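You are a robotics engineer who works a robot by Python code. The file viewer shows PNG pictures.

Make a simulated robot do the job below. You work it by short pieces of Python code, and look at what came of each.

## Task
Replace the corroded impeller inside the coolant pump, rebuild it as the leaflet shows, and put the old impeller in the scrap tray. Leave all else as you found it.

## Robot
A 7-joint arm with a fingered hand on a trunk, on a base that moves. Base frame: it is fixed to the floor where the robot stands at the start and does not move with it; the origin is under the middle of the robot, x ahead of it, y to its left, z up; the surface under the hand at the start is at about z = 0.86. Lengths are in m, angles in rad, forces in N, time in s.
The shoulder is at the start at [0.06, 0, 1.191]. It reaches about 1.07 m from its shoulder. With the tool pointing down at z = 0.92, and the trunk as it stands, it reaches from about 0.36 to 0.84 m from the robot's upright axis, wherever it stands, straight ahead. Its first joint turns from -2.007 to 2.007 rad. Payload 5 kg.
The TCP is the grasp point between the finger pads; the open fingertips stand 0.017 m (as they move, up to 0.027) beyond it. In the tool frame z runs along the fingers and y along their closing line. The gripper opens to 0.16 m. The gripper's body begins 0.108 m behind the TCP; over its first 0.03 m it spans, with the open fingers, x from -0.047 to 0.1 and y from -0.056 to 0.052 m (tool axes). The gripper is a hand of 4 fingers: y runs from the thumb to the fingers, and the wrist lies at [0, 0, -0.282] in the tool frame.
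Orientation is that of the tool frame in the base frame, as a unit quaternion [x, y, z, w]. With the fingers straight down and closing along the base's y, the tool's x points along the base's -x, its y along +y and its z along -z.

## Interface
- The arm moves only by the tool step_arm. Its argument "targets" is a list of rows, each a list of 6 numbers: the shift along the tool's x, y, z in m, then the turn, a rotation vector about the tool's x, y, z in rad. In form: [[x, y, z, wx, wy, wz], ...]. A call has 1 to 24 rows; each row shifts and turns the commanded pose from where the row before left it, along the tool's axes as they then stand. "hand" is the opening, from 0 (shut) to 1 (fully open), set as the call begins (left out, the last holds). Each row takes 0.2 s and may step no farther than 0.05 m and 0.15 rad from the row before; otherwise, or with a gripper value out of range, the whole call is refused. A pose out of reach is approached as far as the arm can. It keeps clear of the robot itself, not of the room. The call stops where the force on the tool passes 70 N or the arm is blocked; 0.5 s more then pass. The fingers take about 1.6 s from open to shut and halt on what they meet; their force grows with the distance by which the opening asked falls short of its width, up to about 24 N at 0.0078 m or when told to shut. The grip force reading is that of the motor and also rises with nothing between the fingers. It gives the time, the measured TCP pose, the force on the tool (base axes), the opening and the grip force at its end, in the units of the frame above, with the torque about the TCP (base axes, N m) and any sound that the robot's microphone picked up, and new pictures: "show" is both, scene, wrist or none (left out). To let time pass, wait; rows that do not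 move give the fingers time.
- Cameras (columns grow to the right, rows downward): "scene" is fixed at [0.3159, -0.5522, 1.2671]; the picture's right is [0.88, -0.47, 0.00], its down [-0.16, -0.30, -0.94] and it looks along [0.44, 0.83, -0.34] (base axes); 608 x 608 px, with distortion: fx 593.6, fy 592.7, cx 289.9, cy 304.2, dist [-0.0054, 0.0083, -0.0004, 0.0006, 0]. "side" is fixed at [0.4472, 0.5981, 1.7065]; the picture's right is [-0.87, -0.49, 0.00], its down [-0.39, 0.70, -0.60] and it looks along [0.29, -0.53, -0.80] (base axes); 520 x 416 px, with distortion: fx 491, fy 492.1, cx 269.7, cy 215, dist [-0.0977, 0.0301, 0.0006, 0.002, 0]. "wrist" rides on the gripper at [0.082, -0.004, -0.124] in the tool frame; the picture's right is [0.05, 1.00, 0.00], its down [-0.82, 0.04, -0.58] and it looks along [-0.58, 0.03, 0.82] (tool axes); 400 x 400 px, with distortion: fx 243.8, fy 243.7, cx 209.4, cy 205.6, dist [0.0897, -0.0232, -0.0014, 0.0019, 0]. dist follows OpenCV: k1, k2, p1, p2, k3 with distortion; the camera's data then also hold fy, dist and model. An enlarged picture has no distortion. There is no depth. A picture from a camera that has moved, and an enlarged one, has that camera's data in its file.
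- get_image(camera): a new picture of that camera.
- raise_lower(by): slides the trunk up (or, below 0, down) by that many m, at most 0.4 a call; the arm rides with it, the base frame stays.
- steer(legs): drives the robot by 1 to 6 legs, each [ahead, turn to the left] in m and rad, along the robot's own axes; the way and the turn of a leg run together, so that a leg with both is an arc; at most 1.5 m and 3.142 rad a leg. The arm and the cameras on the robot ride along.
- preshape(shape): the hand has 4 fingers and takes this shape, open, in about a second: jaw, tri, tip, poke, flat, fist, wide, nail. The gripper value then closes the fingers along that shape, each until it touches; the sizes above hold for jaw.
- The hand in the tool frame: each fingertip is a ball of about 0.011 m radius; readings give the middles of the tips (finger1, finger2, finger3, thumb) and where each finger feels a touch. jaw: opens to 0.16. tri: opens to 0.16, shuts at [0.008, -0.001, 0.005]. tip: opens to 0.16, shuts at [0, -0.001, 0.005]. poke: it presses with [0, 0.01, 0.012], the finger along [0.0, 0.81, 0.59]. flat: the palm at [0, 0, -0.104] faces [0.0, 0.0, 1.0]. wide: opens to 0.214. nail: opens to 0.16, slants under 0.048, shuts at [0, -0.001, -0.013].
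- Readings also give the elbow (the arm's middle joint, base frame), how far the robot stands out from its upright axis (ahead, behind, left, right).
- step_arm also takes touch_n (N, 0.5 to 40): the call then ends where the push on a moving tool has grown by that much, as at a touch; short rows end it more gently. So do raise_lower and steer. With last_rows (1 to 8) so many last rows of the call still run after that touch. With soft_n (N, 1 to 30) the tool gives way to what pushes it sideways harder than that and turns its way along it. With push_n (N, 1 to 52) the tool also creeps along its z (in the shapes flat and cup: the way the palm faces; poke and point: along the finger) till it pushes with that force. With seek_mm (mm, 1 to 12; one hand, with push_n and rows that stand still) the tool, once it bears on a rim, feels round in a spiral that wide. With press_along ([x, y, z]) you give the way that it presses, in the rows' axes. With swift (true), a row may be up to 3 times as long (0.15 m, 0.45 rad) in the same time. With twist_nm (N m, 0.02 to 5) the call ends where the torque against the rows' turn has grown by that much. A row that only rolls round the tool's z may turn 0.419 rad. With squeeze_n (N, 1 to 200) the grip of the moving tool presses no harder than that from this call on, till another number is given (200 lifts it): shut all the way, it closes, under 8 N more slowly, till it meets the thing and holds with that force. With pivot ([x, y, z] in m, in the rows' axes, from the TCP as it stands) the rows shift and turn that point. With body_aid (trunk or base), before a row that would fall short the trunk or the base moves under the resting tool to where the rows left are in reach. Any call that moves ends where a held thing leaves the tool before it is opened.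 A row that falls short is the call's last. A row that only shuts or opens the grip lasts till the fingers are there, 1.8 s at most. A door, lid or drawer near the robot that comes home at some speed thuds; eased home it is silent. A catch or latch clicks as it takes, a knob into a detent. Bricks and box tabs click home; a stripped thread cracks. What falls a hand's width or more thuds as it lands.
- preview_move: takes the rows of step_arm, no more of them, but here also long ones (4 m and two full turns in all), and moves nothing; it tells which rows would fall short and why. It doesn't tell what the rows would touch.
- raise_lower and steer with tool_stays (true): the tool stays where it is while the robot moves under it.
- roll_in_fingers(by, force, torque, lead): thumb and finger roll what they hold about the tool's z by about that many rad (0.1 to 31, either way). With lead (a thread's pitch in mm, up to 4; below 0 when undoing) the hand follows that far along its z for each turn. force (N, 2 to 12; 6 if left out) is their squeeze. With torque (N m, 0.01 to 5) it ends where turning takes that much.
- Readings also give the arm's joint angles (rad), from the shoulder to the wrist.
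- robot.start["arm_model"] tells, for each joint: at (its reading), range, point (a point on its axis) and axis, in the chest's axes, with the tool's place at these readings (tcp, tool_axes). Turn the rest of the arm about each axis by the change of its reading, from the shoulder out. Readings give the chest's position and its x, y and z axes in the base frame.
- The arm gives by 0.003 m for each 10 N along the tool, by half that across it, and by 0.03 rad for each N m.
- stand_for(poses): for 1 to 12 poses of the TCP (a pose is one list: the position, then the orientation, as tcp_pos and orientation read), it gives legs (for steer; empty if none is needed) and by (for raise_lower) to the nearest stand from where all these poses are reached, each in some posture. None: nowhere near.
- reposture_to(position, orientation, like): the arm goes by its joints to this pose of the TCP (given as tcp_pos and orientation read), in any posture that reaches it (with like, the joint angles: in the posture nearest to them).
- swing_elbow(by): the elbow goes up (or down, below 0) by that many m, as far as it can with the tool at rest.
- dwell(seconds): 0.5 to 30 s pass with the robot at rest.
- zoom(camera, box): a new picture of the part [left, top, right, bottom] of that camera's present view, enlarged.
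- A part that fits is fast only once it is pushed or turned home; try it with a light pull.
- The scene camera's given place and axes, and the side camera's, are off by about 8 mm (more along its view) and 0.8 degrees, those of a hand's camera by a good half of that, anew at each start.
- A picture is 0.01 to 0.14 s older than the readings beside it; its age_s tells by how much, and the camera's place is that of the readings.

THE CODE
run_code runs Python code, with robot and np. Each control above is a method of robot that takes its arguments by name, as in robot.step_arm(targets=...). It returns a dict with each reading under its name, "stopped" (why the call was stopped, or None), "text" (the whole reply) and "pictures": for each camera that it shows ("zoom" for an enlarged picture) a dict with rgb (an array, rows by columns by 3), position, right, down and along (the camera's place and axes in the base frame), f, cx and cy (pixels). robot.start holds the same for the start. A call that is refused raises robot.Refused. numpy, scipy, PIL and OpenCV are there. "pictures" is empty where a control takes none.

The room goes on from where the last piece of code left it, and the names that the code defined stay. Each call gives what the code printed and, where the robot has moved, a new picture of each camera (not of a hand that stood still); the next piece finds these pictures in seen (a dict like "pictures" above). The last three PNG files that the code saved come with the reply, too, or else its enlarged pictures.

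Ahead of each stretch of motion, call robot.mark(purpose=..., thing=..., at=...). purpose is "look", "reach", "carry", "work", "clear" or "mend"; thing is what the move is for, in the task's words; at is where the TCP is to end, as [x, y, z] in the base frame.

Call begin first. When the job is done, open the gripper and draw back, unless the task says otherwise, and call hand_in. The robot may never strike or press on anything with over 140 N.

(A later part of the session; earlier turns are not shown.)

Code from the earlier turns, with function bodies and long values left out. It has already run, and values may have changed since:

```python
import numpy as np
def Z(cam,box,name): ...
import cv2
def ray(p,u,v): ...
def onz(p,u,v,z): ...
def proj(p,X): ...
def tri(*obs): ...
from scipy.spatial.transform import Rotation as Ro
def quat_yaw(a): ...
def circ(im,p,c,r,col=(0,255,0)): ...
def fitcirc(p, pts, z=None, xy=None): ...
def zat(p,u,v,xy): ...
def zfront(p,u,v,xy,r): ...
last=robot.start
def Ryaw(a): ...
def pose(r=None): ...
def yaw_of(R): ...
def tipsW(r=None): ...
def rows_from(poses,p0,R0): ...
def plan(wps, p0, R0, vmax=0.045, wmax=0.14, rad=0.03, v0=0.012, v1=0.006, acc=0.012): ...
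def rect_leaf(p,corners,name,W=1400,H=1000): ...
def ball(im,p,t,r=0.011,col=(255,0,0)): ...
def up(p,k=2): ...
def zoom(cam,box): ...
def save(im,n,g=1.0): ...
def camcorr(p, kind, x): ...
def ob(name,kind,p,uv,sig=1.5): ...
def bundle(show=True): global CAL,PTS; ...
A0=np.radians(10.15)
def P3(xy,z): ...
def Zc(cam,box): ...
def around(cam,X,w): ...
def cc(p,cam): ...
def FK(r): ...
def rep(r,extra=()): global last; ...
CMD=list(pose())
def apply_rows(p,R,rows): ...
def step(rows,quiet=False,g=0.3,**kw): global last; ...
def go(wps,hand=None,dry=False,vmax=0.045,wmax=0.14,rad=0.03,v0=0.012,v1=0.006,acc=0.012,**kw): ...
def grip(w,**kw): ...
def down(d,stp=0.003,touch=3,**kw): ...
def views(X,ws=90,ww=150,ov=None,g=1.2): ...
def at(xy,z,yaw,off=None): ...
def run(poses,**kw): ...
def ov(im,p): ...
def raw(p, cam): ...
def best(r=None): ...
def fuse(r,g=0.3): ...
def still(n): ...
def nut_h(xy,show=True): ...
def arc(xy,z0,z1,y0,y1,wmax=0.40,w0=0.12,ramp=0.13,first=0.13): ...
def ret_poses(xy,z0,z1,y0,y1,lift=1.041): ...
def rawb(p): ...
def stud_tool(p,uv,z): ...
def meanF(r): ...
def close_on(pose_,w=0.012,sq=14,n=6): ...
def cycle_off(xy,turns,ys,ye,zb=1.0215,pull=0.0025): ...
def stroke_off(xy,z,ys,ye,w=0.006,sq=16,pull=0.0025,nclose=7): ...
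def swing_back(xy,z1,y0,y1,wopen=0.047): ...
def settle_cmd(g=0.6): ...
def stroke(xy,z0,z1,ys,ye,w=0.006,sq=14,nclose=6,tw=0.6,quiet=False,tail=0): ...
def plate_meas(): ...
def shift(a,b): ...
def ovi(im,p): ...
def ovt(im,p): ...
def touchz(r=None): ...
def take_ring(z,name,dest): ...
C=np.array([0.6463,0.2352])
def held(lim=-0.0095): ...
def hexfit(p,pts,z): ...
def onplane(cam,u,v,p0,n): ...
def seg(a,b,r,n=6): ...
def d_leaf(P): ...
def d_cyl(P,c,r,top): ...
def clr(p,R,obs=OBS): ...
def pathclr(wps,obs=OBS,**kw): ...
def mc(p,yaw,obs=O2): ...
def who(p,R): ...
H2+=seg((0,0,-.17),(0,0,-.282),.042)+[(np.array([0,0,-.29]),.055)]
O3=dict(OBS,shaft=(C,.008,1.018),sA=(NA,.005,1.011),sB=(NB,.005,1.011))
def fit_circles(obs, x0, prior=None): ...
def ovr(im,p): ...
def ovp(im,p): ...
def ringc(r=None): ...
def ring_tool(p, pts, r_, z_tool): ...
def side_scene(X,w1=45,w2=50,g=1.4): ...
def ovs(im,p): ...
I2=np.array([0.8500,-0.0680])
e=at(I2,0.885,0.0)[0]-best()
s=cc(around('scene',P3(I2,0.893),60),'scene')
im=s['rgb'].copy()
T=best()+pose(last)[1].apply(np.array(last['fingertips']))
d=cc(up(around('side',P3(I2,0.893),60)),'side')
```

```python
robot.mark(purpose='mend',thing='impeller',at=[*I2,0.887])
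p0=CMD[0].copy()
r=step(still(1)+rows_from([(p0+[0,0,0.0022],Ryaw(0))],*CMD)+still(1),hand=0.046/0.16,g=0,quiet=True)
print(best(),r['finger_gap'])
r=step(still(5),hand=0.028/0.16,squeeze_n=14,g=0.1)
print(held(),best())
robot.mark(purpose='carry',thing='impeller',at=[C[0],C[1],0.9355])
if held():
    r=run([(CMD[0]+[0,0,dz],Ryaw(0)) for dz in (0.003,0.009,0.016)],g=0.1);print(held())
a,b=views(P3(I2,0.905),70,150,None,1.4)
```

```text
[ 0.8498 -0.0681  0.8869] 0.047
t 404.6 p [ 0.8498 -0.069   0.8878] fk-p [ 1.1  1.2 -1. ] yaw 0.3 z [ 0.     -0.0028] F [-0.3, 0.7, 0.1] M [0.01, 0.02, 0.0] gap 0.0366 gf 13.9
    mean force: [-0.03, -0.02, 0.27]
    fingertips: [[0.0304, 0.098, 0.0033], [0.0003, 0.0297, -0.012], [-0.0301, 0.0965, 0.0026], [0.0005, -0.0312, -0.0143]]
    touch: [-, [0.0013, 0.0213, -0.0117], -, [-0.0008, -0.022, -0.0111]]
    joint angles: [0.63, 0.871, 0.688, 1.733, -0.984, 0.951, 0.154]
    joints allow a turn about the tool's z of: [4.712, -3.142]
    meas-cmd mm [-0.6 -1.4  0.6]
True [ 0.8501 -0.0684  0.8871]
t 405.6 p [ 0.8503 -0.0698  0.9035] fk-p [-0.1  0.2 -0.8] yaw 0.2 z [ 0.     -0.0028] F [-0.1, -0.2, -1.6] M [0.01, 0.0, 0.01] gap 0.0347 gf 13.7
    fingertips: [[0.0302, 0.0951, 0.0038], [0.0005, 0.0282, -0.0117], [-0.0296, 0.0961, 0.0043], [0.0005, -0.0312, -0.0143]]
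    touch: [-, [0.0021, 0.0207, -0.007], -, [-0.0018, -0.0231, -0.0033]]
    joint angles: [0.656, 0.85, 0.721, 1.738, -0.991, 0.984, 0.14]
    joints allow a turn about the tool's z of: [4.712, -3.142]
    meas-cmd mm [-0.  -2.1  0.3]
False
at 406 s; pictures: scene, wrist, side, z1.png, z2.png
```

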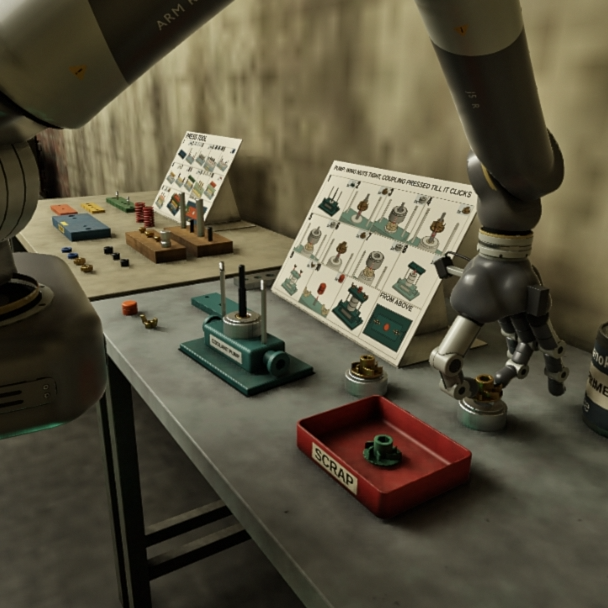

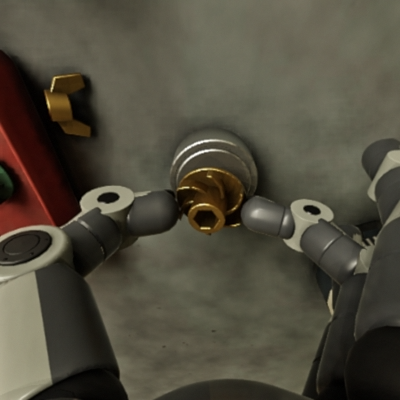

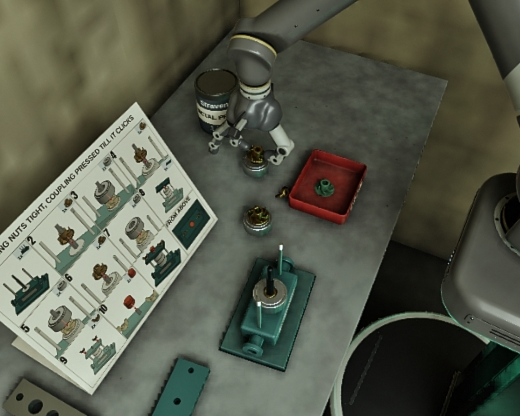

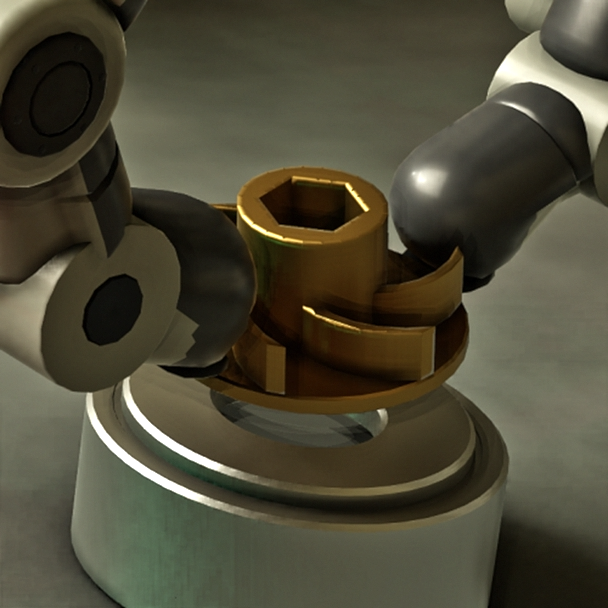

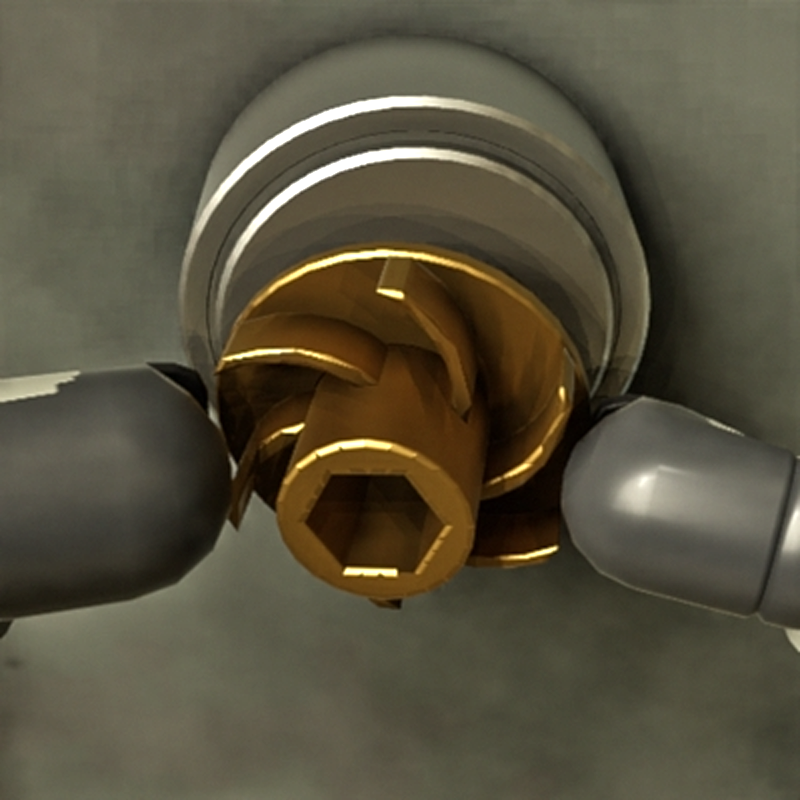

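```python
robot.mark(purpose='mend',thing='impeller',at=[*I2,0.8863])
xy=np.array([0.8508,-0.0680])
TL=Ro.from_rotvec([-0.038,0,0])
r=run([(P3(xy,z),Ryaw(0)) for z in (0.899,0.896,0.894,0.892,0.890,0.888)],touch_n=2.2,g=0.3)
p0=CMD[0].copy()
r=step(still(2)+rows_from([(P3(xy,0.8885),Ryaw(0)*TL),(P3(xy,0.8863),Ryaw(0)*TL)],*CMD),hand=0.047/0.16,g=0.3)
print(best())
a,b=views(P3(I2,0.9),70,150,None,1.4)
```

```text
t 407.3 p [ 0.851  -0.0686  0.8926] fk-p [ 0.8  0.7 -1.2] yaw 0.3 z [ 0.     -0.0028] F [0.4, 0.9, 1.7] M [-0.04, 0.01, 0.02] gap 0.0348 gf 14.2
    fingertips: [[0.0302, 0.0951, 0.0038], [0.0005, 0.0282, -0.0117], [-0.0296, 0.0961, 0.0043], [0.0005, -0.0312, -0.0143]]
    touch: [-, [0.0021, 0.0203, -0.0065], -, [-0.0023, -0.0224, -0.003]]
    joint angles: [0.642, 0.871, 0.707, 1.73, -0.997, 0.969, 0.15]
    joints allow a turn about the tool's z of: [4.712, -3.142]
    stopped in row 6: the force on the tool changed by as much as was asked; the commanded pose now lies on the row's line, as far along as the tool got
    meas-cmd mm [ 0.2 -0.6 -0. ]
t 409.2 p [ 0.8513 -0.0678  0.887 ] fk-p [-0.3  0.1 -0.9] yaw -0.2 z [0.0396 0.0028] F [-0.6, -0.3, 0.5] M [0.01, 0.01, -0.03] gap 0.0476 gf 0.1
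    fingertips: [[0.03, 0.1212, -0.0126], [-0.0002, 0.0328, -0.0125], [-0.0297, 0.125, -0.0156], [0.0003, -0.0355, -0.0144]]
    joint angles: [0.653, 0.86, 0.702, 1.772, -1.004, 0.89, 0.209]
    joints allow a turn about the tool's z of: [4.538, -3.316]
    meas-cmd mm [0.5 0.2 0.7]
[ 0.8509 -0.0678  0.8863]
at 409 s; pictures: scene, wrist, side, z1.png, z2.png
```

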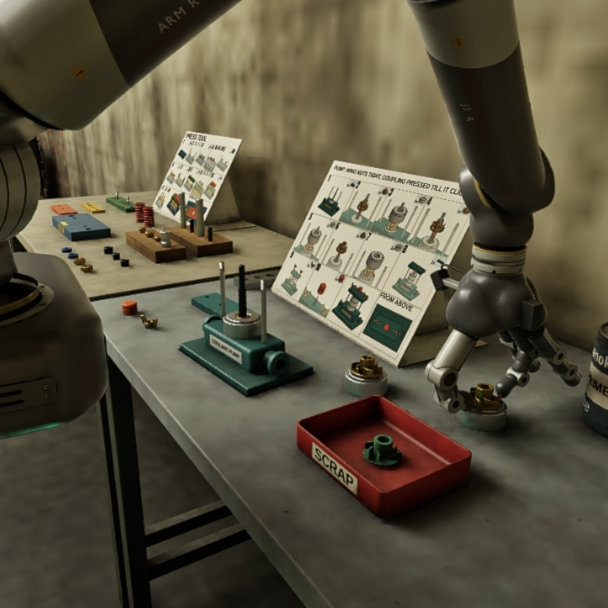

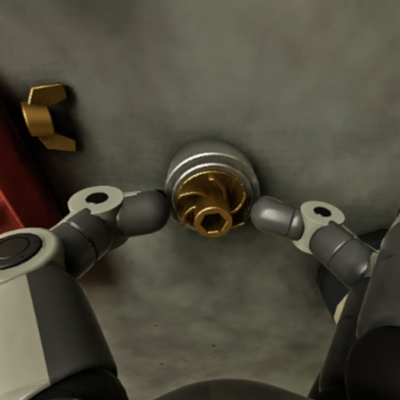

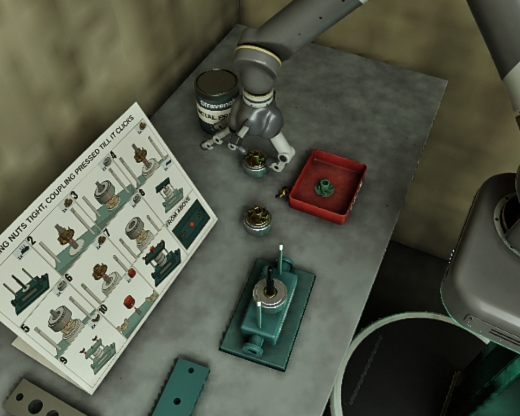

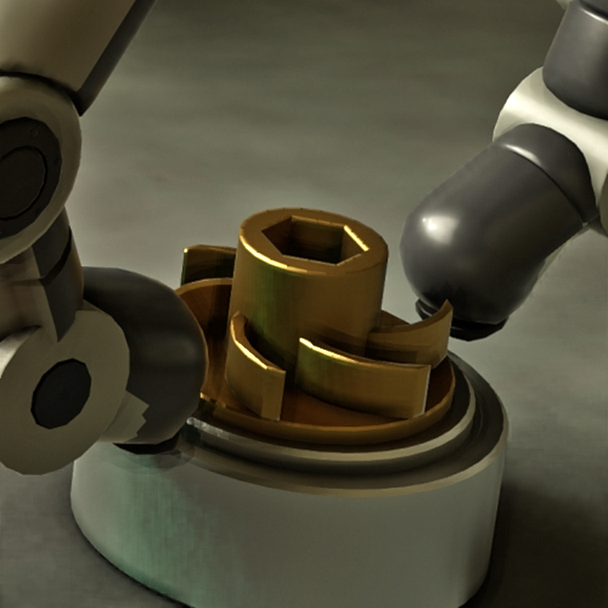

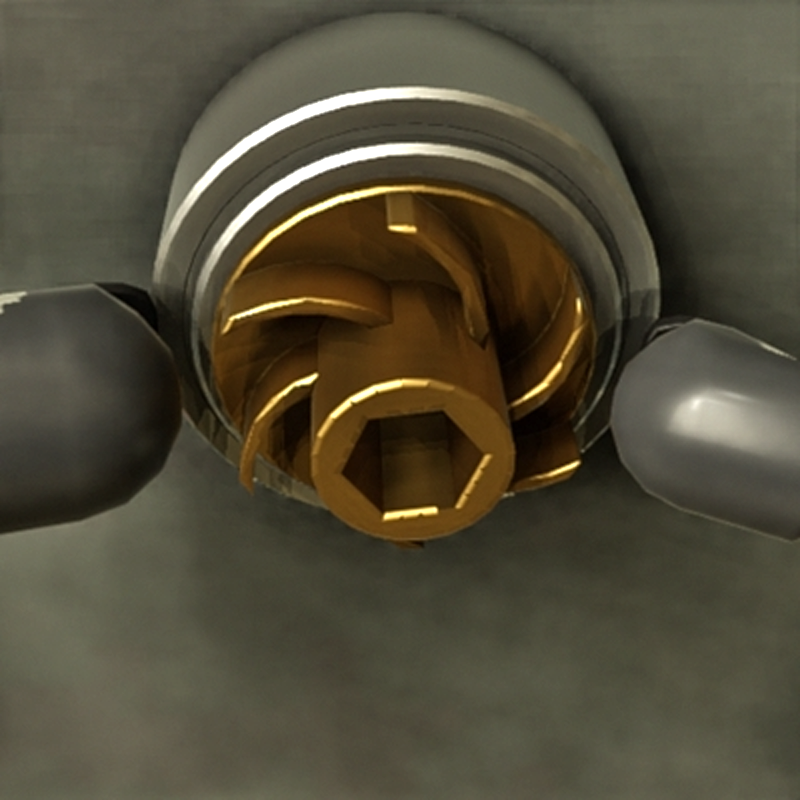

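```python
RT=Ryaw(0)*TL
r=step(rows_from([(CMD[0]+[-0.0004,0,-0.0004],RT)],*CMD)+still(5),hand=0.028/0.16,squeeze_n=12,g=0.1)
print(held(),best())
robot.mark(purpose='carry',thing='impeller',at=[C[0],C[1],0.9385])
if held():
    r=run([(CMD[0]+[0,0,dz],RT) for dz in (0.003,0.008,0.014)],g=0.1);print(held())
a,b=views(P3(I2,0.905),70,150,None,1.4)
```

```text
t 410.9 p [ 0.8514 -0.068   0.887 ] fk-p [ 0.1  0.4 -1. ] yaw -0.2 z [0.0396 0.0028] F [-0.1, 0.4, 0.8] M [0.01, -0.01, 0.0] gap 0.0375 gf 12.3
    mean force: [-0.35, 0.06, 0.32]
    fingertips: [[0.0296, 0.1005, 0.0027], [0.0, 0.0302, -0.0121], [-0.0295, 0.0981, 0.0024], [0.0, -0.0319, -0.0138]]
    touch: [-, [0.0015, 0.0218, -0.0108], -, [-0.0006, -0.021, -0.0122]]
    joint angles: [0.653, 0.86, 0.702, 1.772, -1.004, 0.888, 0.209]
    joints allow a turn about the tool's z of: [4.538, -3.316]
    meas-cmd mm [ 1.  -0.1  1.1]
True [ 0.8512 -0.0678  0.8863]
t 412.0 p [ 0.8515 -0.0679  0.9008] fk-p [ 0.2  0.3 -2.2] yaw -0.2 z [0.0396 0.0056] F [0.3, 1.0, -0.8] M [0.02, 0.05, -0.01] gap 0.0376 gf 11.6
    fingertips: [[0.0293, 0.0947, 0.004], [0.0, 0.0302, -0.0121], [-0.0304, 0.0947, 0.0047], [0.0, -0.0319, -0.0138]]
    touch: [-, [-0.0003, 0.0228, -0.0094], -, [-0.0013, -0.0204, -0.0128]]
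    joint angles: [0.661, 0.838, 0.714, 1.773, -0.988, 0.909, 0.188]
    joints allow a turn about the tool's z of: [4.712, -3.316]
    meas-cmd mm [1.  0.  0.8]
False
at 412 s; pictures: scene, wrist, side, z1.png, z2.png
```

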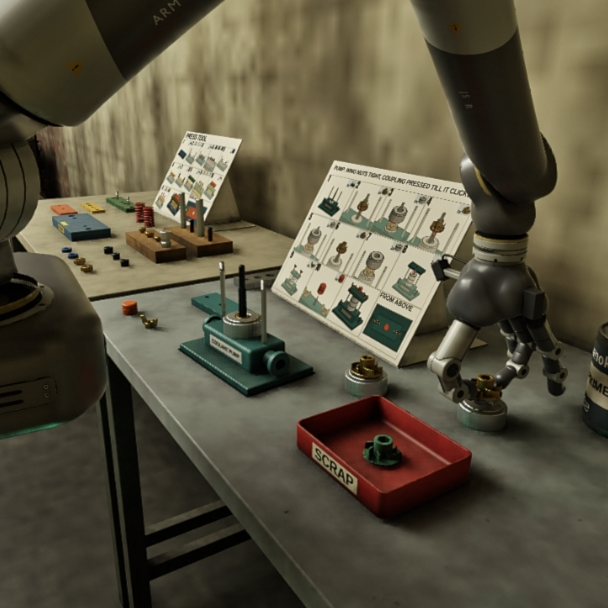

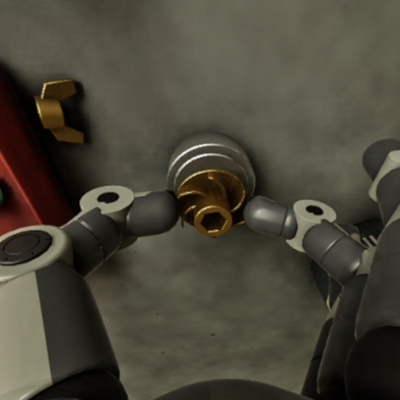

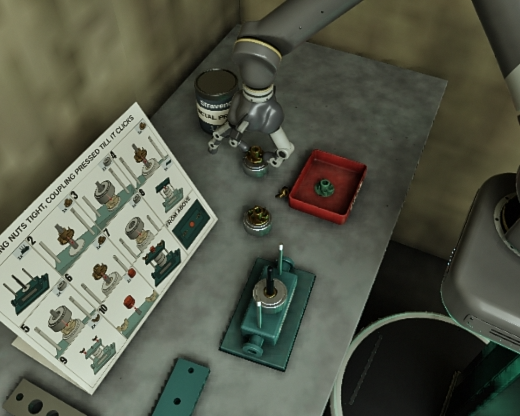

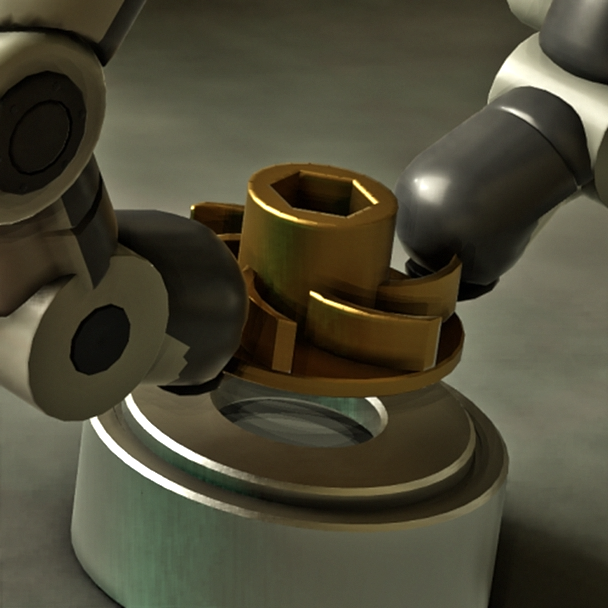

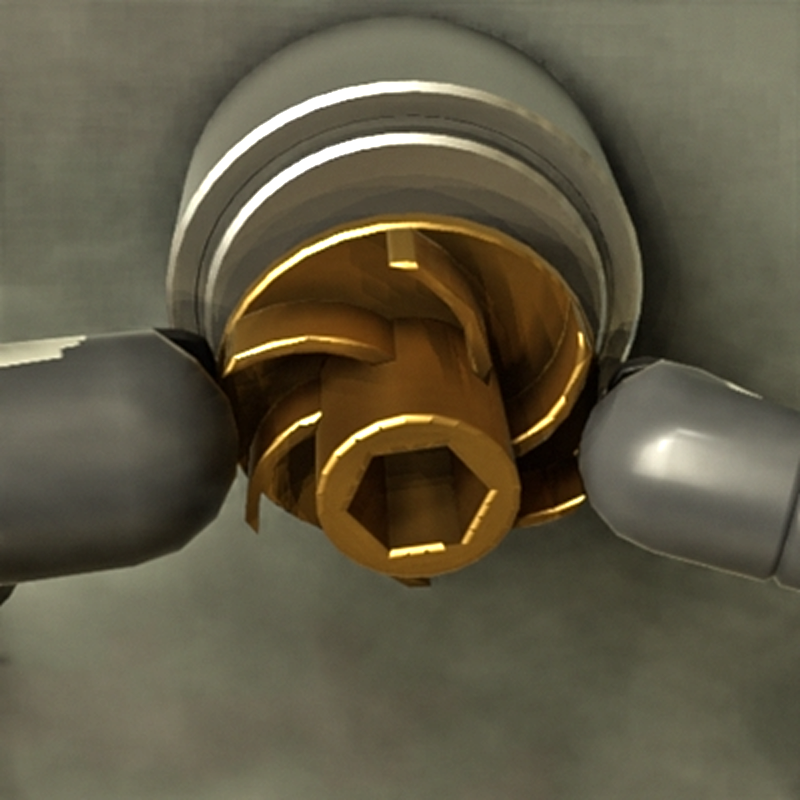

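```python
def wz(): return robot.zoom(camera='wrist',box=[150,150,270,270])['pictures']['zoom']['rgb']
w1=wz();r=robot.dwell(seconds=1.5);rep(r);w2=wz()
def shift(i1,i2,box):
    l,t,rr,bb=box;A=np.float32(i1[t:bb,l:rr,0]);B=np.float32(i2[t:bb,l:rr,0]);win=cv2.createHanningWindow(A.shape[::-1],cv2.CV_32F);return np.round(cv2.phaseCorrelate(A,B,win)[0],2)
print(w1.shape,shift(w1,w2,(140,170,290,320)),shift(w1,w2,(100,60,320,200)))
save(np.hstack([w1,w2]),'z1',1.5)
```

```text
t 413.5 p [ 0.8514 -0.0677  0.9009] fk-p [ 0.1 -0.1 -1.8] yaw -0.2 z [0.0396 0.0056] F [0.1, -1.0, -1.4] M [0.0, 0.04, 0.0] gap 0.0376 gf 11.7
    mean force: [-0.04, 0.03, -0.65]
    fingertips: [[0.0293, 0.0947, 0.004], [0.0, 0.0302, -0.0121], [-0.0304, 0.0947, 0.0047], [0.0, -0.0319, -0.0138]]
    touch: [-, [0.0012, 0.0217, -0.0102], -, [-0.0004, -0.0201, -0.013]]
    joint angles: [0.661, 0.838, 0.714, 1.772, -0.988, 0.911, 0.188]
(400, 400, 3) [-0.02 -0.02] [0.49 0.02]
at 413 s; pictures: scene, wrist, side, z1.png
```

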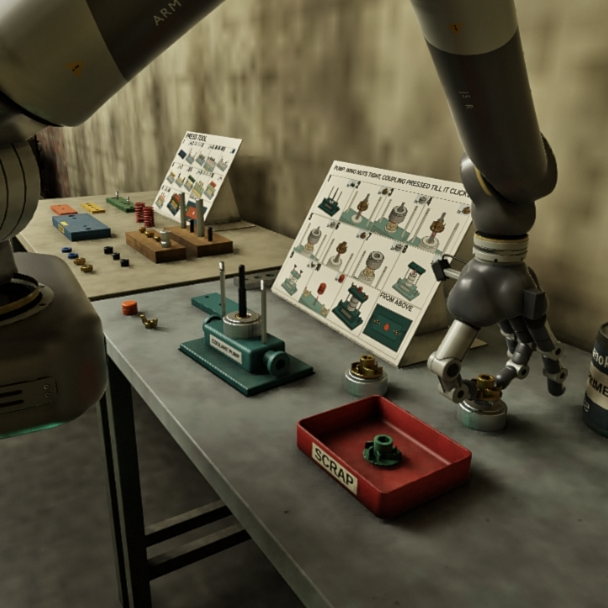

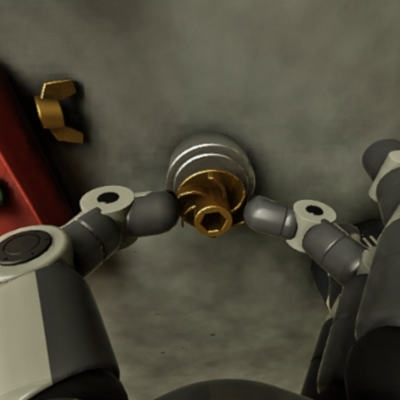

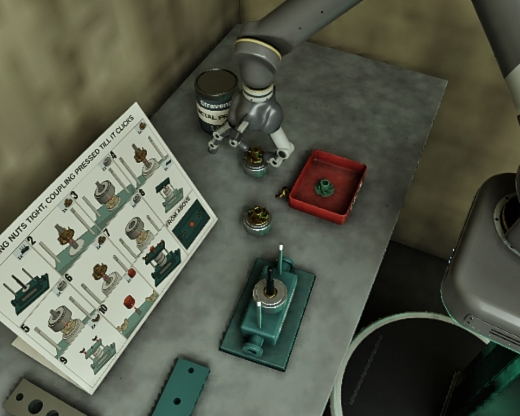

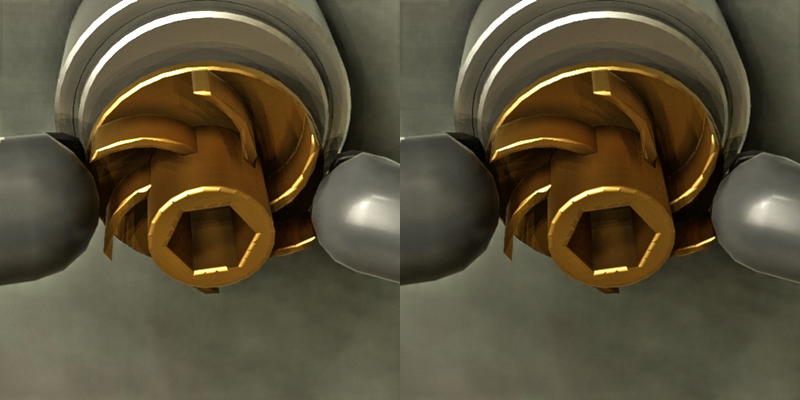

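```python
p,R=pose(last)
hubw=[(316,497),(335,450),(372,423),(418,414),(465,424),(505,456),(520,497),(505,543),(465,570),(418,578),(365,566),(330,537)]
discw=[(222,360),(250,290),(320,235),(410,214),(490,227),(555,270),(592,335),(597,390)]
x,e=fit_circles([(b,hubw,0.0104,0.0228),(b,discw,0.022,0.004)],np.array([*I2,0.9,0.001,0.001]))
print(x.round(4),e,np.degrees(x[3:]).round(1))
hc,ha,hr=hexfit(b,[(348,510),(372,457),(450,447),(495,490),(465,544),(391,556)],x[2]+0.0228);print(hc,ha,hr)
print(tri((b,418,494),(a,322,195)))
it=R.inv().apply(x[:3]-p);print(it.round(4))
Yp=np.radians(10-(ha+0.2))
RP=Ryaw(Yp)*TL
tg=np.array(C)-RP.apply(it)[:2];print(np.degrees(Yp),tg)
HP=np.array([h[0] for h in H2]);HR=np.array([h[1] for h in H2])
W=[(np.array([0.845,-0.06,0.95]),RT),(np.array([0.77,0.06,1.04]),RT),(P3(tg,1.055),RP),(P3(tg,1.030),RP)]
ps=plan(W,CMD[0],CMD[1],0.036,0.14,0.03,0.006,0.005,0.007)
print(min(min(v for k,v in clr(p_,R_,O3).items() if k not in('shaft','r2')) for p_,R_ in ps))
r=go(W,vmax=0.036,rad=0.03,v0=0.006,v1=0.005,acc=0.007)
a,b=views(CMD[0]+[0,0,0.005],70,150,None,1.3);print(best())
```

```text
[ 0.8509 -0.0682  0.8999  0.0055  0.01  ] 0.2779630229085446 [0.3 0.6]
[ 0.8512 -0.0684] 10.721815283952191 0.0075333890418011265
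(array([ 0.8509, -0.0674,  0.9227]), [0.0, 0.0])
[-0.0005 -0.0005  0.001 ]
-0.9218152839521903 [0.6468 0.2357]
26
t 417.3 p [0.6455 0.2356 1.0305] fk-p [ 1.2 -0.2 -1.1] yaw -0.8 z [ 0.0368 -0.0003] F [0.2, -0.8, -1.5] M [-0.02, 0.04, 0.0] gap 0.0375 gf 11.8
    fingertips: [[0.0293, 0.0947, 0.004], [0.0, 0.0302, -0.0121], [-0.0304, 0.0947, 0.0047], [0.0, -0.0319, -0.0138]]
    touch: [-, [0.0001, 0.0217, -0.0101], -, [-0.001, -0.0213, -0.0133]]
    joint angles: [0.347, 0.36, 1.066, 2.168, -0.723, 0.958, 0.77]
    joints allow a turn about the tool's z of: [2.443, -4.014]
    meas-cmd mm [-1.3 -0.1  0.5]
[0.6458 0.2355 1.0298]
at 417 s; pictures: scene, wrist, side, z1.png, z2.png
```

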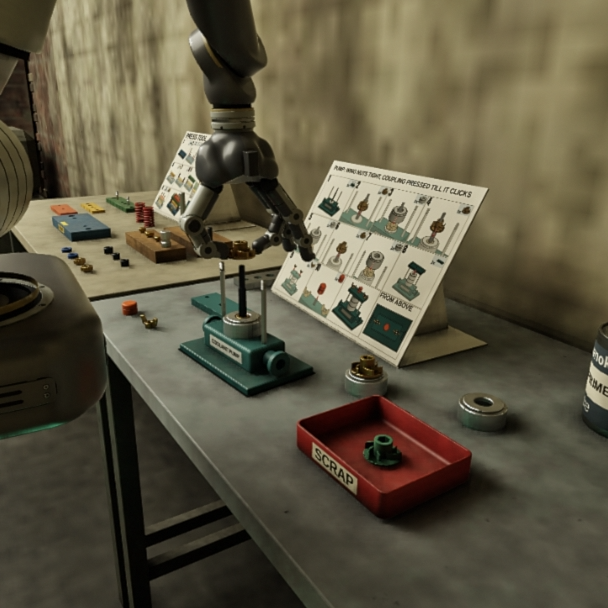

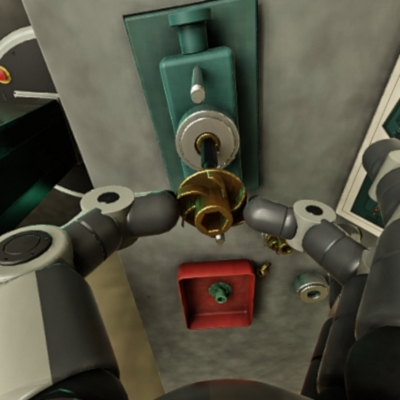

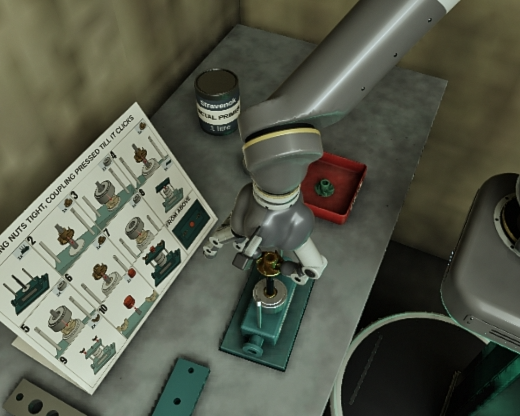

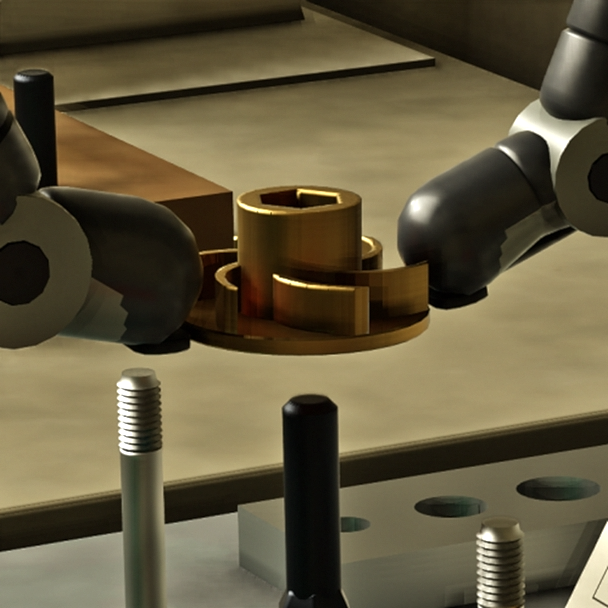

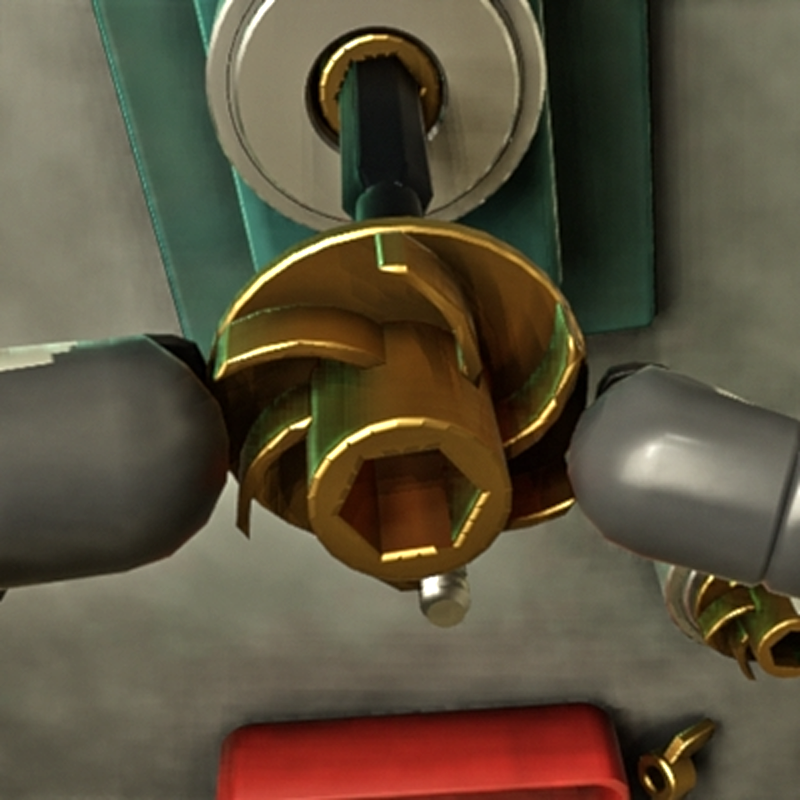

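```python
d,s=side_scene(P3(C,1.02),60,50)
print(hexfit(b,[(338,514),(362,461),(440,450),(487,494),(456,548),(382,560)],1.052))
```

```text
(array([0.6467, 0.2342]), np.float64(10.479383461332223), np.float64(0.0077374760921795445))
at 417 s; pictures: z1.png, z2.png
```

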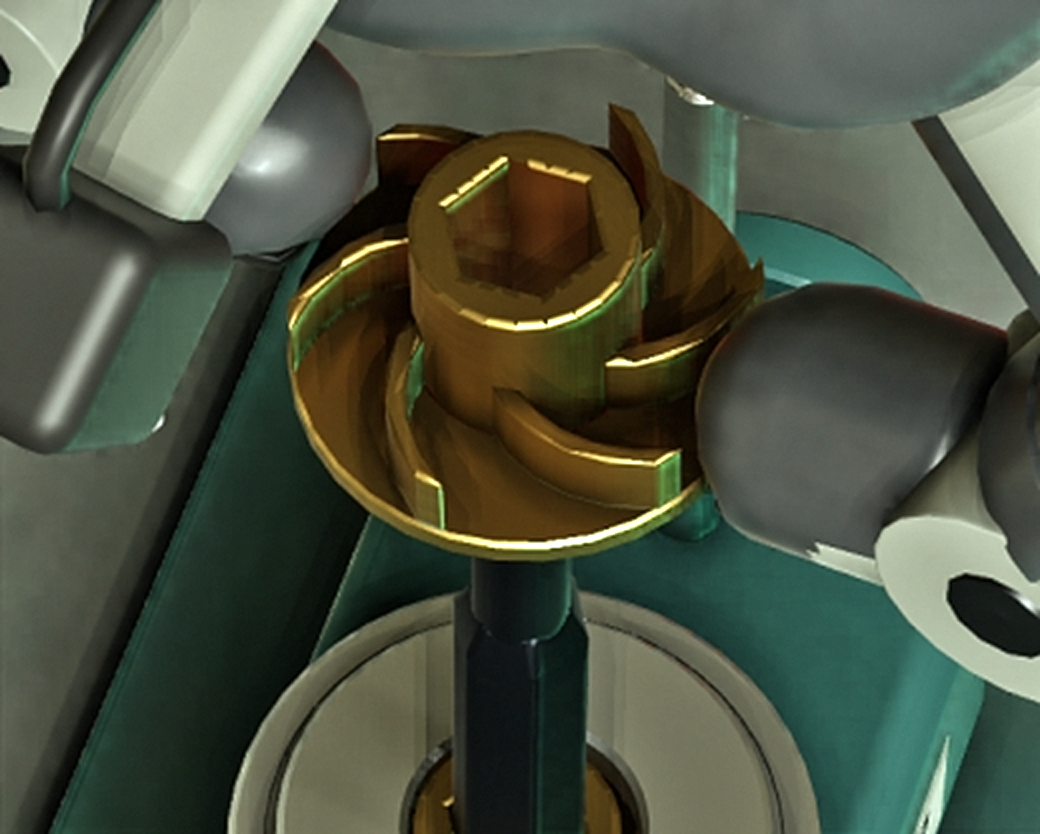

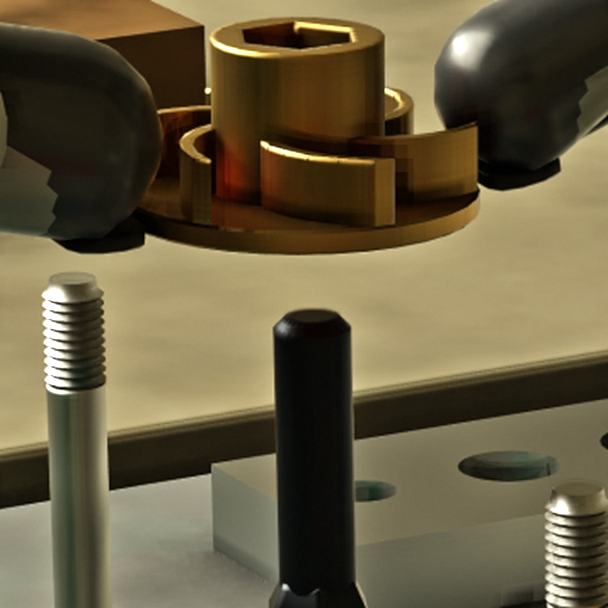

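```python
settle_cmd(0.5)
xy=CMD[0][:2]+[0.0010,-0.0008]
zs=[1.025,1.020,1.015,1.010,1.005,1.0,0.995,0.990,0.986,0.982,0.978,0.974,0.969,0.964,0.959,0.954,0.949,0.945,0.942,0.940,0.9385,0.937,0.9355]
r=run([(P3(xy,z),RP) for z in zs],touch_n=4,g=0.2)
print(r['stopped'],best())
a,b=views(P3(C,0.95),70,150,None,1.3)
```

```text
t 422.6 p [0.6461 0.233  0.9384] fk-p [ 1.6  0.6 -0.2] yaw -0.8 z [ 0.0368 -0.0003] F [-0.7, -0.4, 0.7] M [0.0, -0.06, 0.02] gap 0.0372 gf 11.5
    fingertips: [[0.0293, 0.0947, 0.004], [0.0, 0.0302, -0.0121], [-0.0304, 0.0947, 0.0047], [0.0, -0.0319, -0.0138]]
    touch: [-, [-0.0003, 0.0216, -0.0091], -, [-0.0007, -0.0205, -0.0124]]
    joint angles: [0.15, 0.539, 0.846, 2.217, -0.927, 0.754, 1.045]
    joints allow a turn about the tool's z of: [4.363, -4.189]
    stopped in row 23: the force on the tool changed by as much as was asked; the commanded pose now lies on the row's line, as far along as the tool got
    meas-cmd mm [-1.1 -1.8  0. ]
stopped in row 23: the force on the tool changed by as much as was asked; the commanded pose now lies on the row's line, as far along as the tool got [0.6467 0.2333 0.9381]
at 423 s; pictures: scene, wrist, side, z1.png, z2.png
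```

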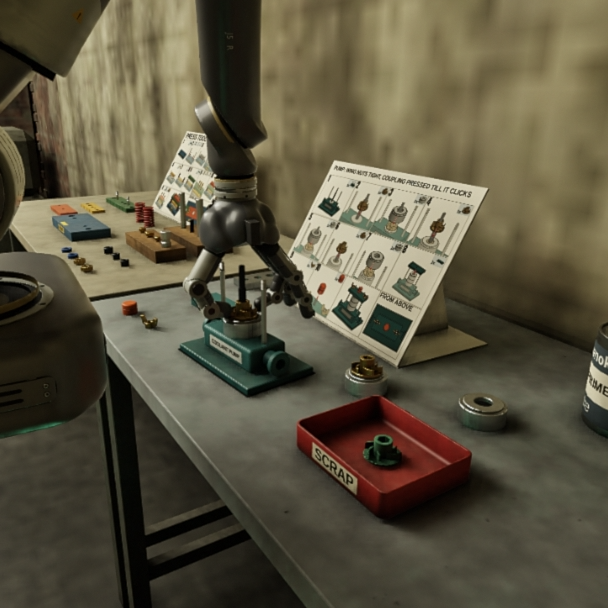

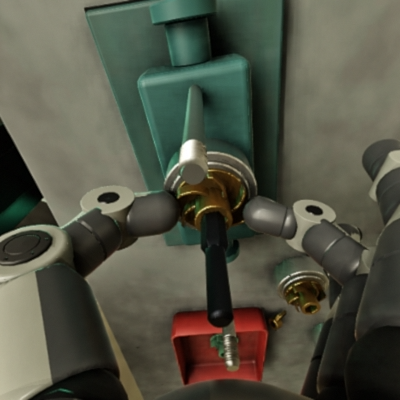

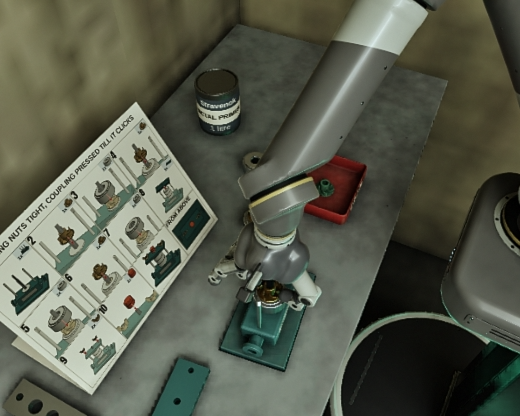

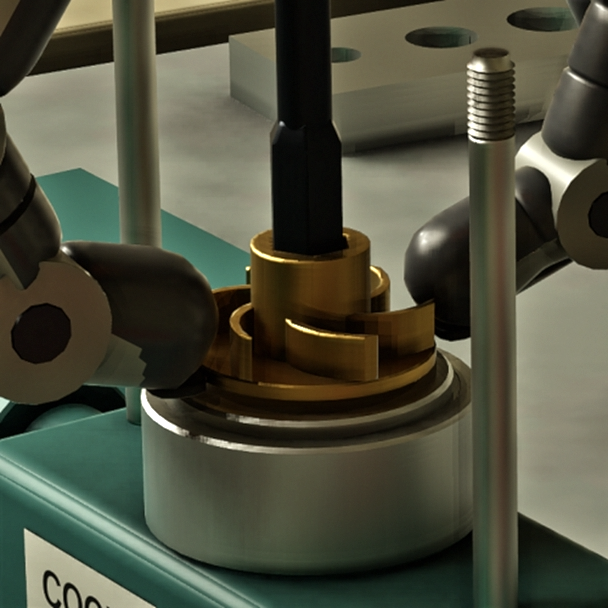

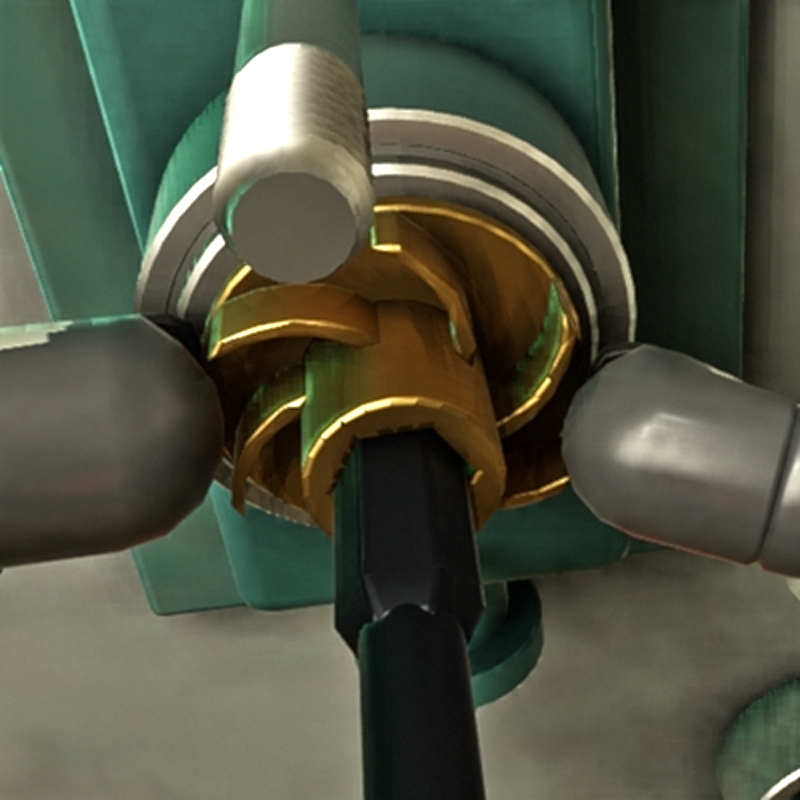

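```python
robot.mark(purpose='clear',thing='impeller',at=[C[0],C[1],1.045])
r=step(still(3),hand=0.049/0.16,g=0.3,quiet=True)
a=cc(around('scene',P3(C,0.95),70),'scene');save(a['rgb'],'z3',1.4);print('hub top',zat(a,310,246,C))
r=go([(P3(CMD[0][:2],1.025),Ryaw(0)),(np.array([0.69,0.175,1.05]),Ryaw(0))],rad=0.02,quiet=True)
r=robot.preshape(shape='jaw')
R2c=np.array([0.8503,-0.0667])
robot.mark(purpose='reach',thing='ring',at=[*R2c,0.882])
r=go([(np.array([0.80,0.0,1.0]),Ryaw(0)),(P3(R2c,0.96),Ryaw(0)),(P3(R2c,0.92),Ryaw(0))],hand=0.076/0.16,vmax=0.04,rad=0.04,v1=0.004,acc=0.009)
def ovr(im,p):
    circ(im,p,[*R2c,0.8615],0.030);circ(im,p,[*R2c,0.8889],0.0125,(255,0,0));circ(im,p,[*R2c,0.8889],0.0235,(255,0,0))
a,b=views(P3(R2c,0.88),70,150,ovr,1.4)
print(best())
```

```text
hub top [0.6475 0.2347 0.9611]
t 429.7 p [ 0.8476 -0.0652  0.9194] fk-p [ 1.9  0.  -0.2] yaw -0.2 z [-0.0014 -0.0014] F [0.4, -0.5, 0.4] M [-0.01, -0.01, -0.02] gap 0.0766 gf 0.1
    fingertips: [[0.0297, 0.0487, 0.0061], [0.0, 0.0492, 0.0062], [-0.03, 0.048, 0.0062], [-0.0009, -0.0505, 0.0037]]
    joint angles: [0.654, 0.82, 0.731, 1.74, -0.969, 1.007, 0.129]
    joints allow a turn about the tool's z of: [4.887, -3.142]
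    meas-cmd mm [-2.7  1.5 -0.6]
[ 0.8483 -0.0652  0.9191]
at 430 s; pictures: scene, wrist, side, z3.png, z1.png, z2.png
```

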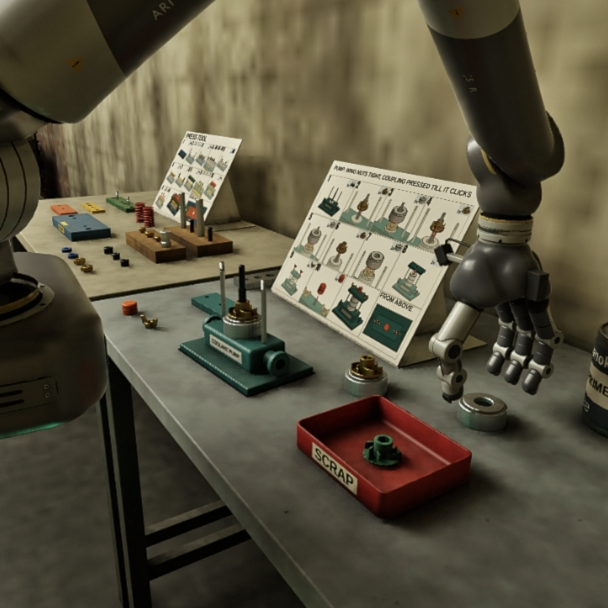

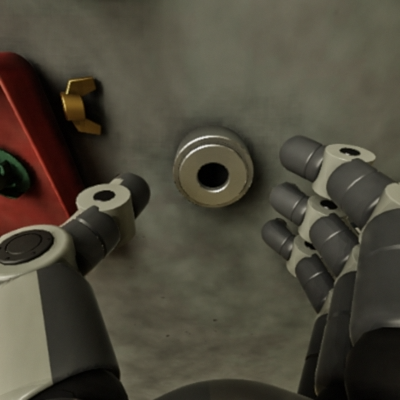

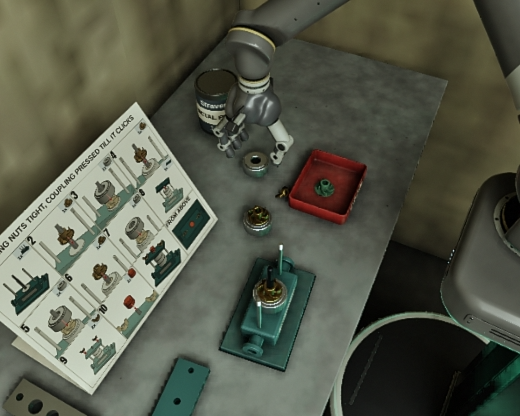

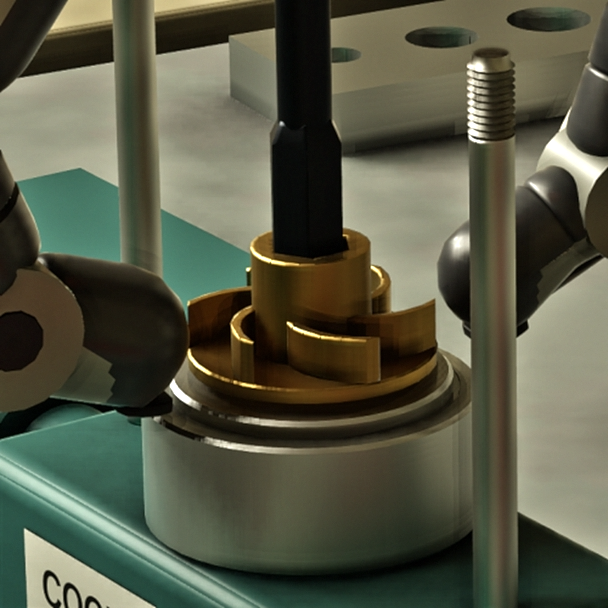

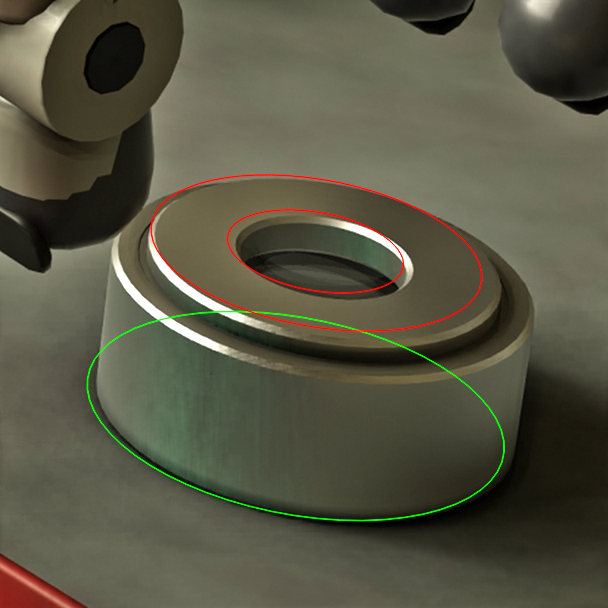

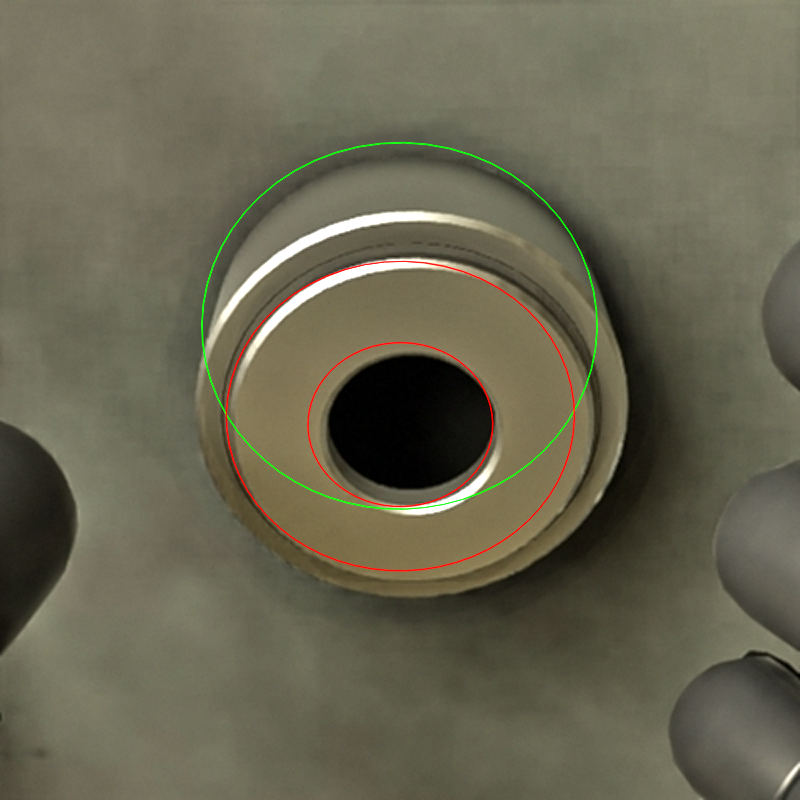

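```python
def take_ring(xy,yaw,z=0.882):
    settle_cmd(0.7);z0=CMD[0][2];Rr=Ryaw(yaw)
    r=run([(P3(xy,z+(z0-z)*f),Rr) for f in (0.85,0.6,0.35,0.17,0.06,0.0)],g=0.3,quiet=True)
    e=P3(xy,z)-best();print('err',(e*1000).round(1))
    r=step(rows_from([(CMD[0]+0.6*e,Rr)],*CMD)+still(8),hand=0,squeeze_n=200,g=0.2)
    t=touchz();return bool(t[1] and t[3]) and not r['stopped']
ok=take_ring((0.8523,-0.0673),0.0)
rc=ringc();print(ok,rc.round(4))
robot.mark(purpose='carry',thing='ring',at=[C[0],C[1],0.9555])
if ok:
    tg=np.array(C)-Ryaw(A0).apply([rc[0],rc[1],0])[:2]
    W=[(np.array([0.85,-0.065,0.93]),Ryaw(0)),(np.array([0.77,0.06,1.045]),Ryaw(0.08)),(P3(tg,1.075),Ryaw(A0)),(P3(tg,1.045),Ryaw(A0))]
    r=go(W,rad=0.03,v0=0.006,acc=0.009,v1=0.006)
    rc=ringc();print(rc.round(4),'ring at',(best()[:2]+Ryaw(A0).apply([rc[0],rc[1],0])[:2]-C).round(4))
d,s=side_scene(P3(C,1.02),70,70)
```

```text
err [-1.8  2.   0.1]
t 433.5 p [ 0.8513 -0.0678  0.883 ] fk-p [-0.3 -0.1 -1.2] yaw -0.2 z [0.0014 0.0014] F [0.3, 0.7, 0.1] M [-0.01, 0.01, -0.02] gap 0.0466 gf 24.3
    mean force: [-0.01, 0.04, -0.01]
    fingertips: [[0.0293, 0.0224, 0.0067], [-0.0002, 0.0377, 0.0064], [-0.0301, 0.0231, 0.0053], [-0.0002, -0.0408, 0.0045]]
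    touch: [[0.023, 0.0183, 0.0065], [0.001, 0.0291, 0.0063], [-0.023, 0.0177, 0.0056], [-0.0016, -0.031, 0.0046]]
    joint angles: [0.625, 0.881, 0.684, 1.73, -0.99, 0.944, 0.171]
    joints allow a turn about the tool's z of: [4.712, -3.142]
    meas-cmd mm [-0.5 -1.1  1. ]
True [-0.0007 -0.0018  0.0389]
t 437.0 p [0.6477 0.2349 1.0456] fk-p [-0.8  0.3 -1.4] yaw 10.4 z [0.0056 0.0005] F [0.5, 0.3, -2.2] M [0.02, 0.01, 0.01] gap 0.0455 gf 24.1
    fingertips: [[0.0302, 0.0222, 0.006], [-0.0002, 0.0377, 0.0064], [-0.0301, 0.0218, 0.0065], [0.0, -0.0391, 0.0028]]
    touch: [[0.0242, 0.0177, 0.0053], [0.0012, 0.03, 0.0064], [-0.0243, 0.0181, 0.0061], [-0.0013, -0.0301, 0.0033]]
    joint angles: [0.393, 0.374, 1.112, 2.133, -0.716, 1.031, 0.522]
    joints allow a turn about the tool's z of: [2.793, -3.84]
    meas-cmd mm [-0.2 -1.3  0.6]
[ 0.0002 -0.0009  0.0381] ring at [-0.0001 -0.0001]
at 437 s; pictures: scene, wrist, side, z1.png, z2.png
```

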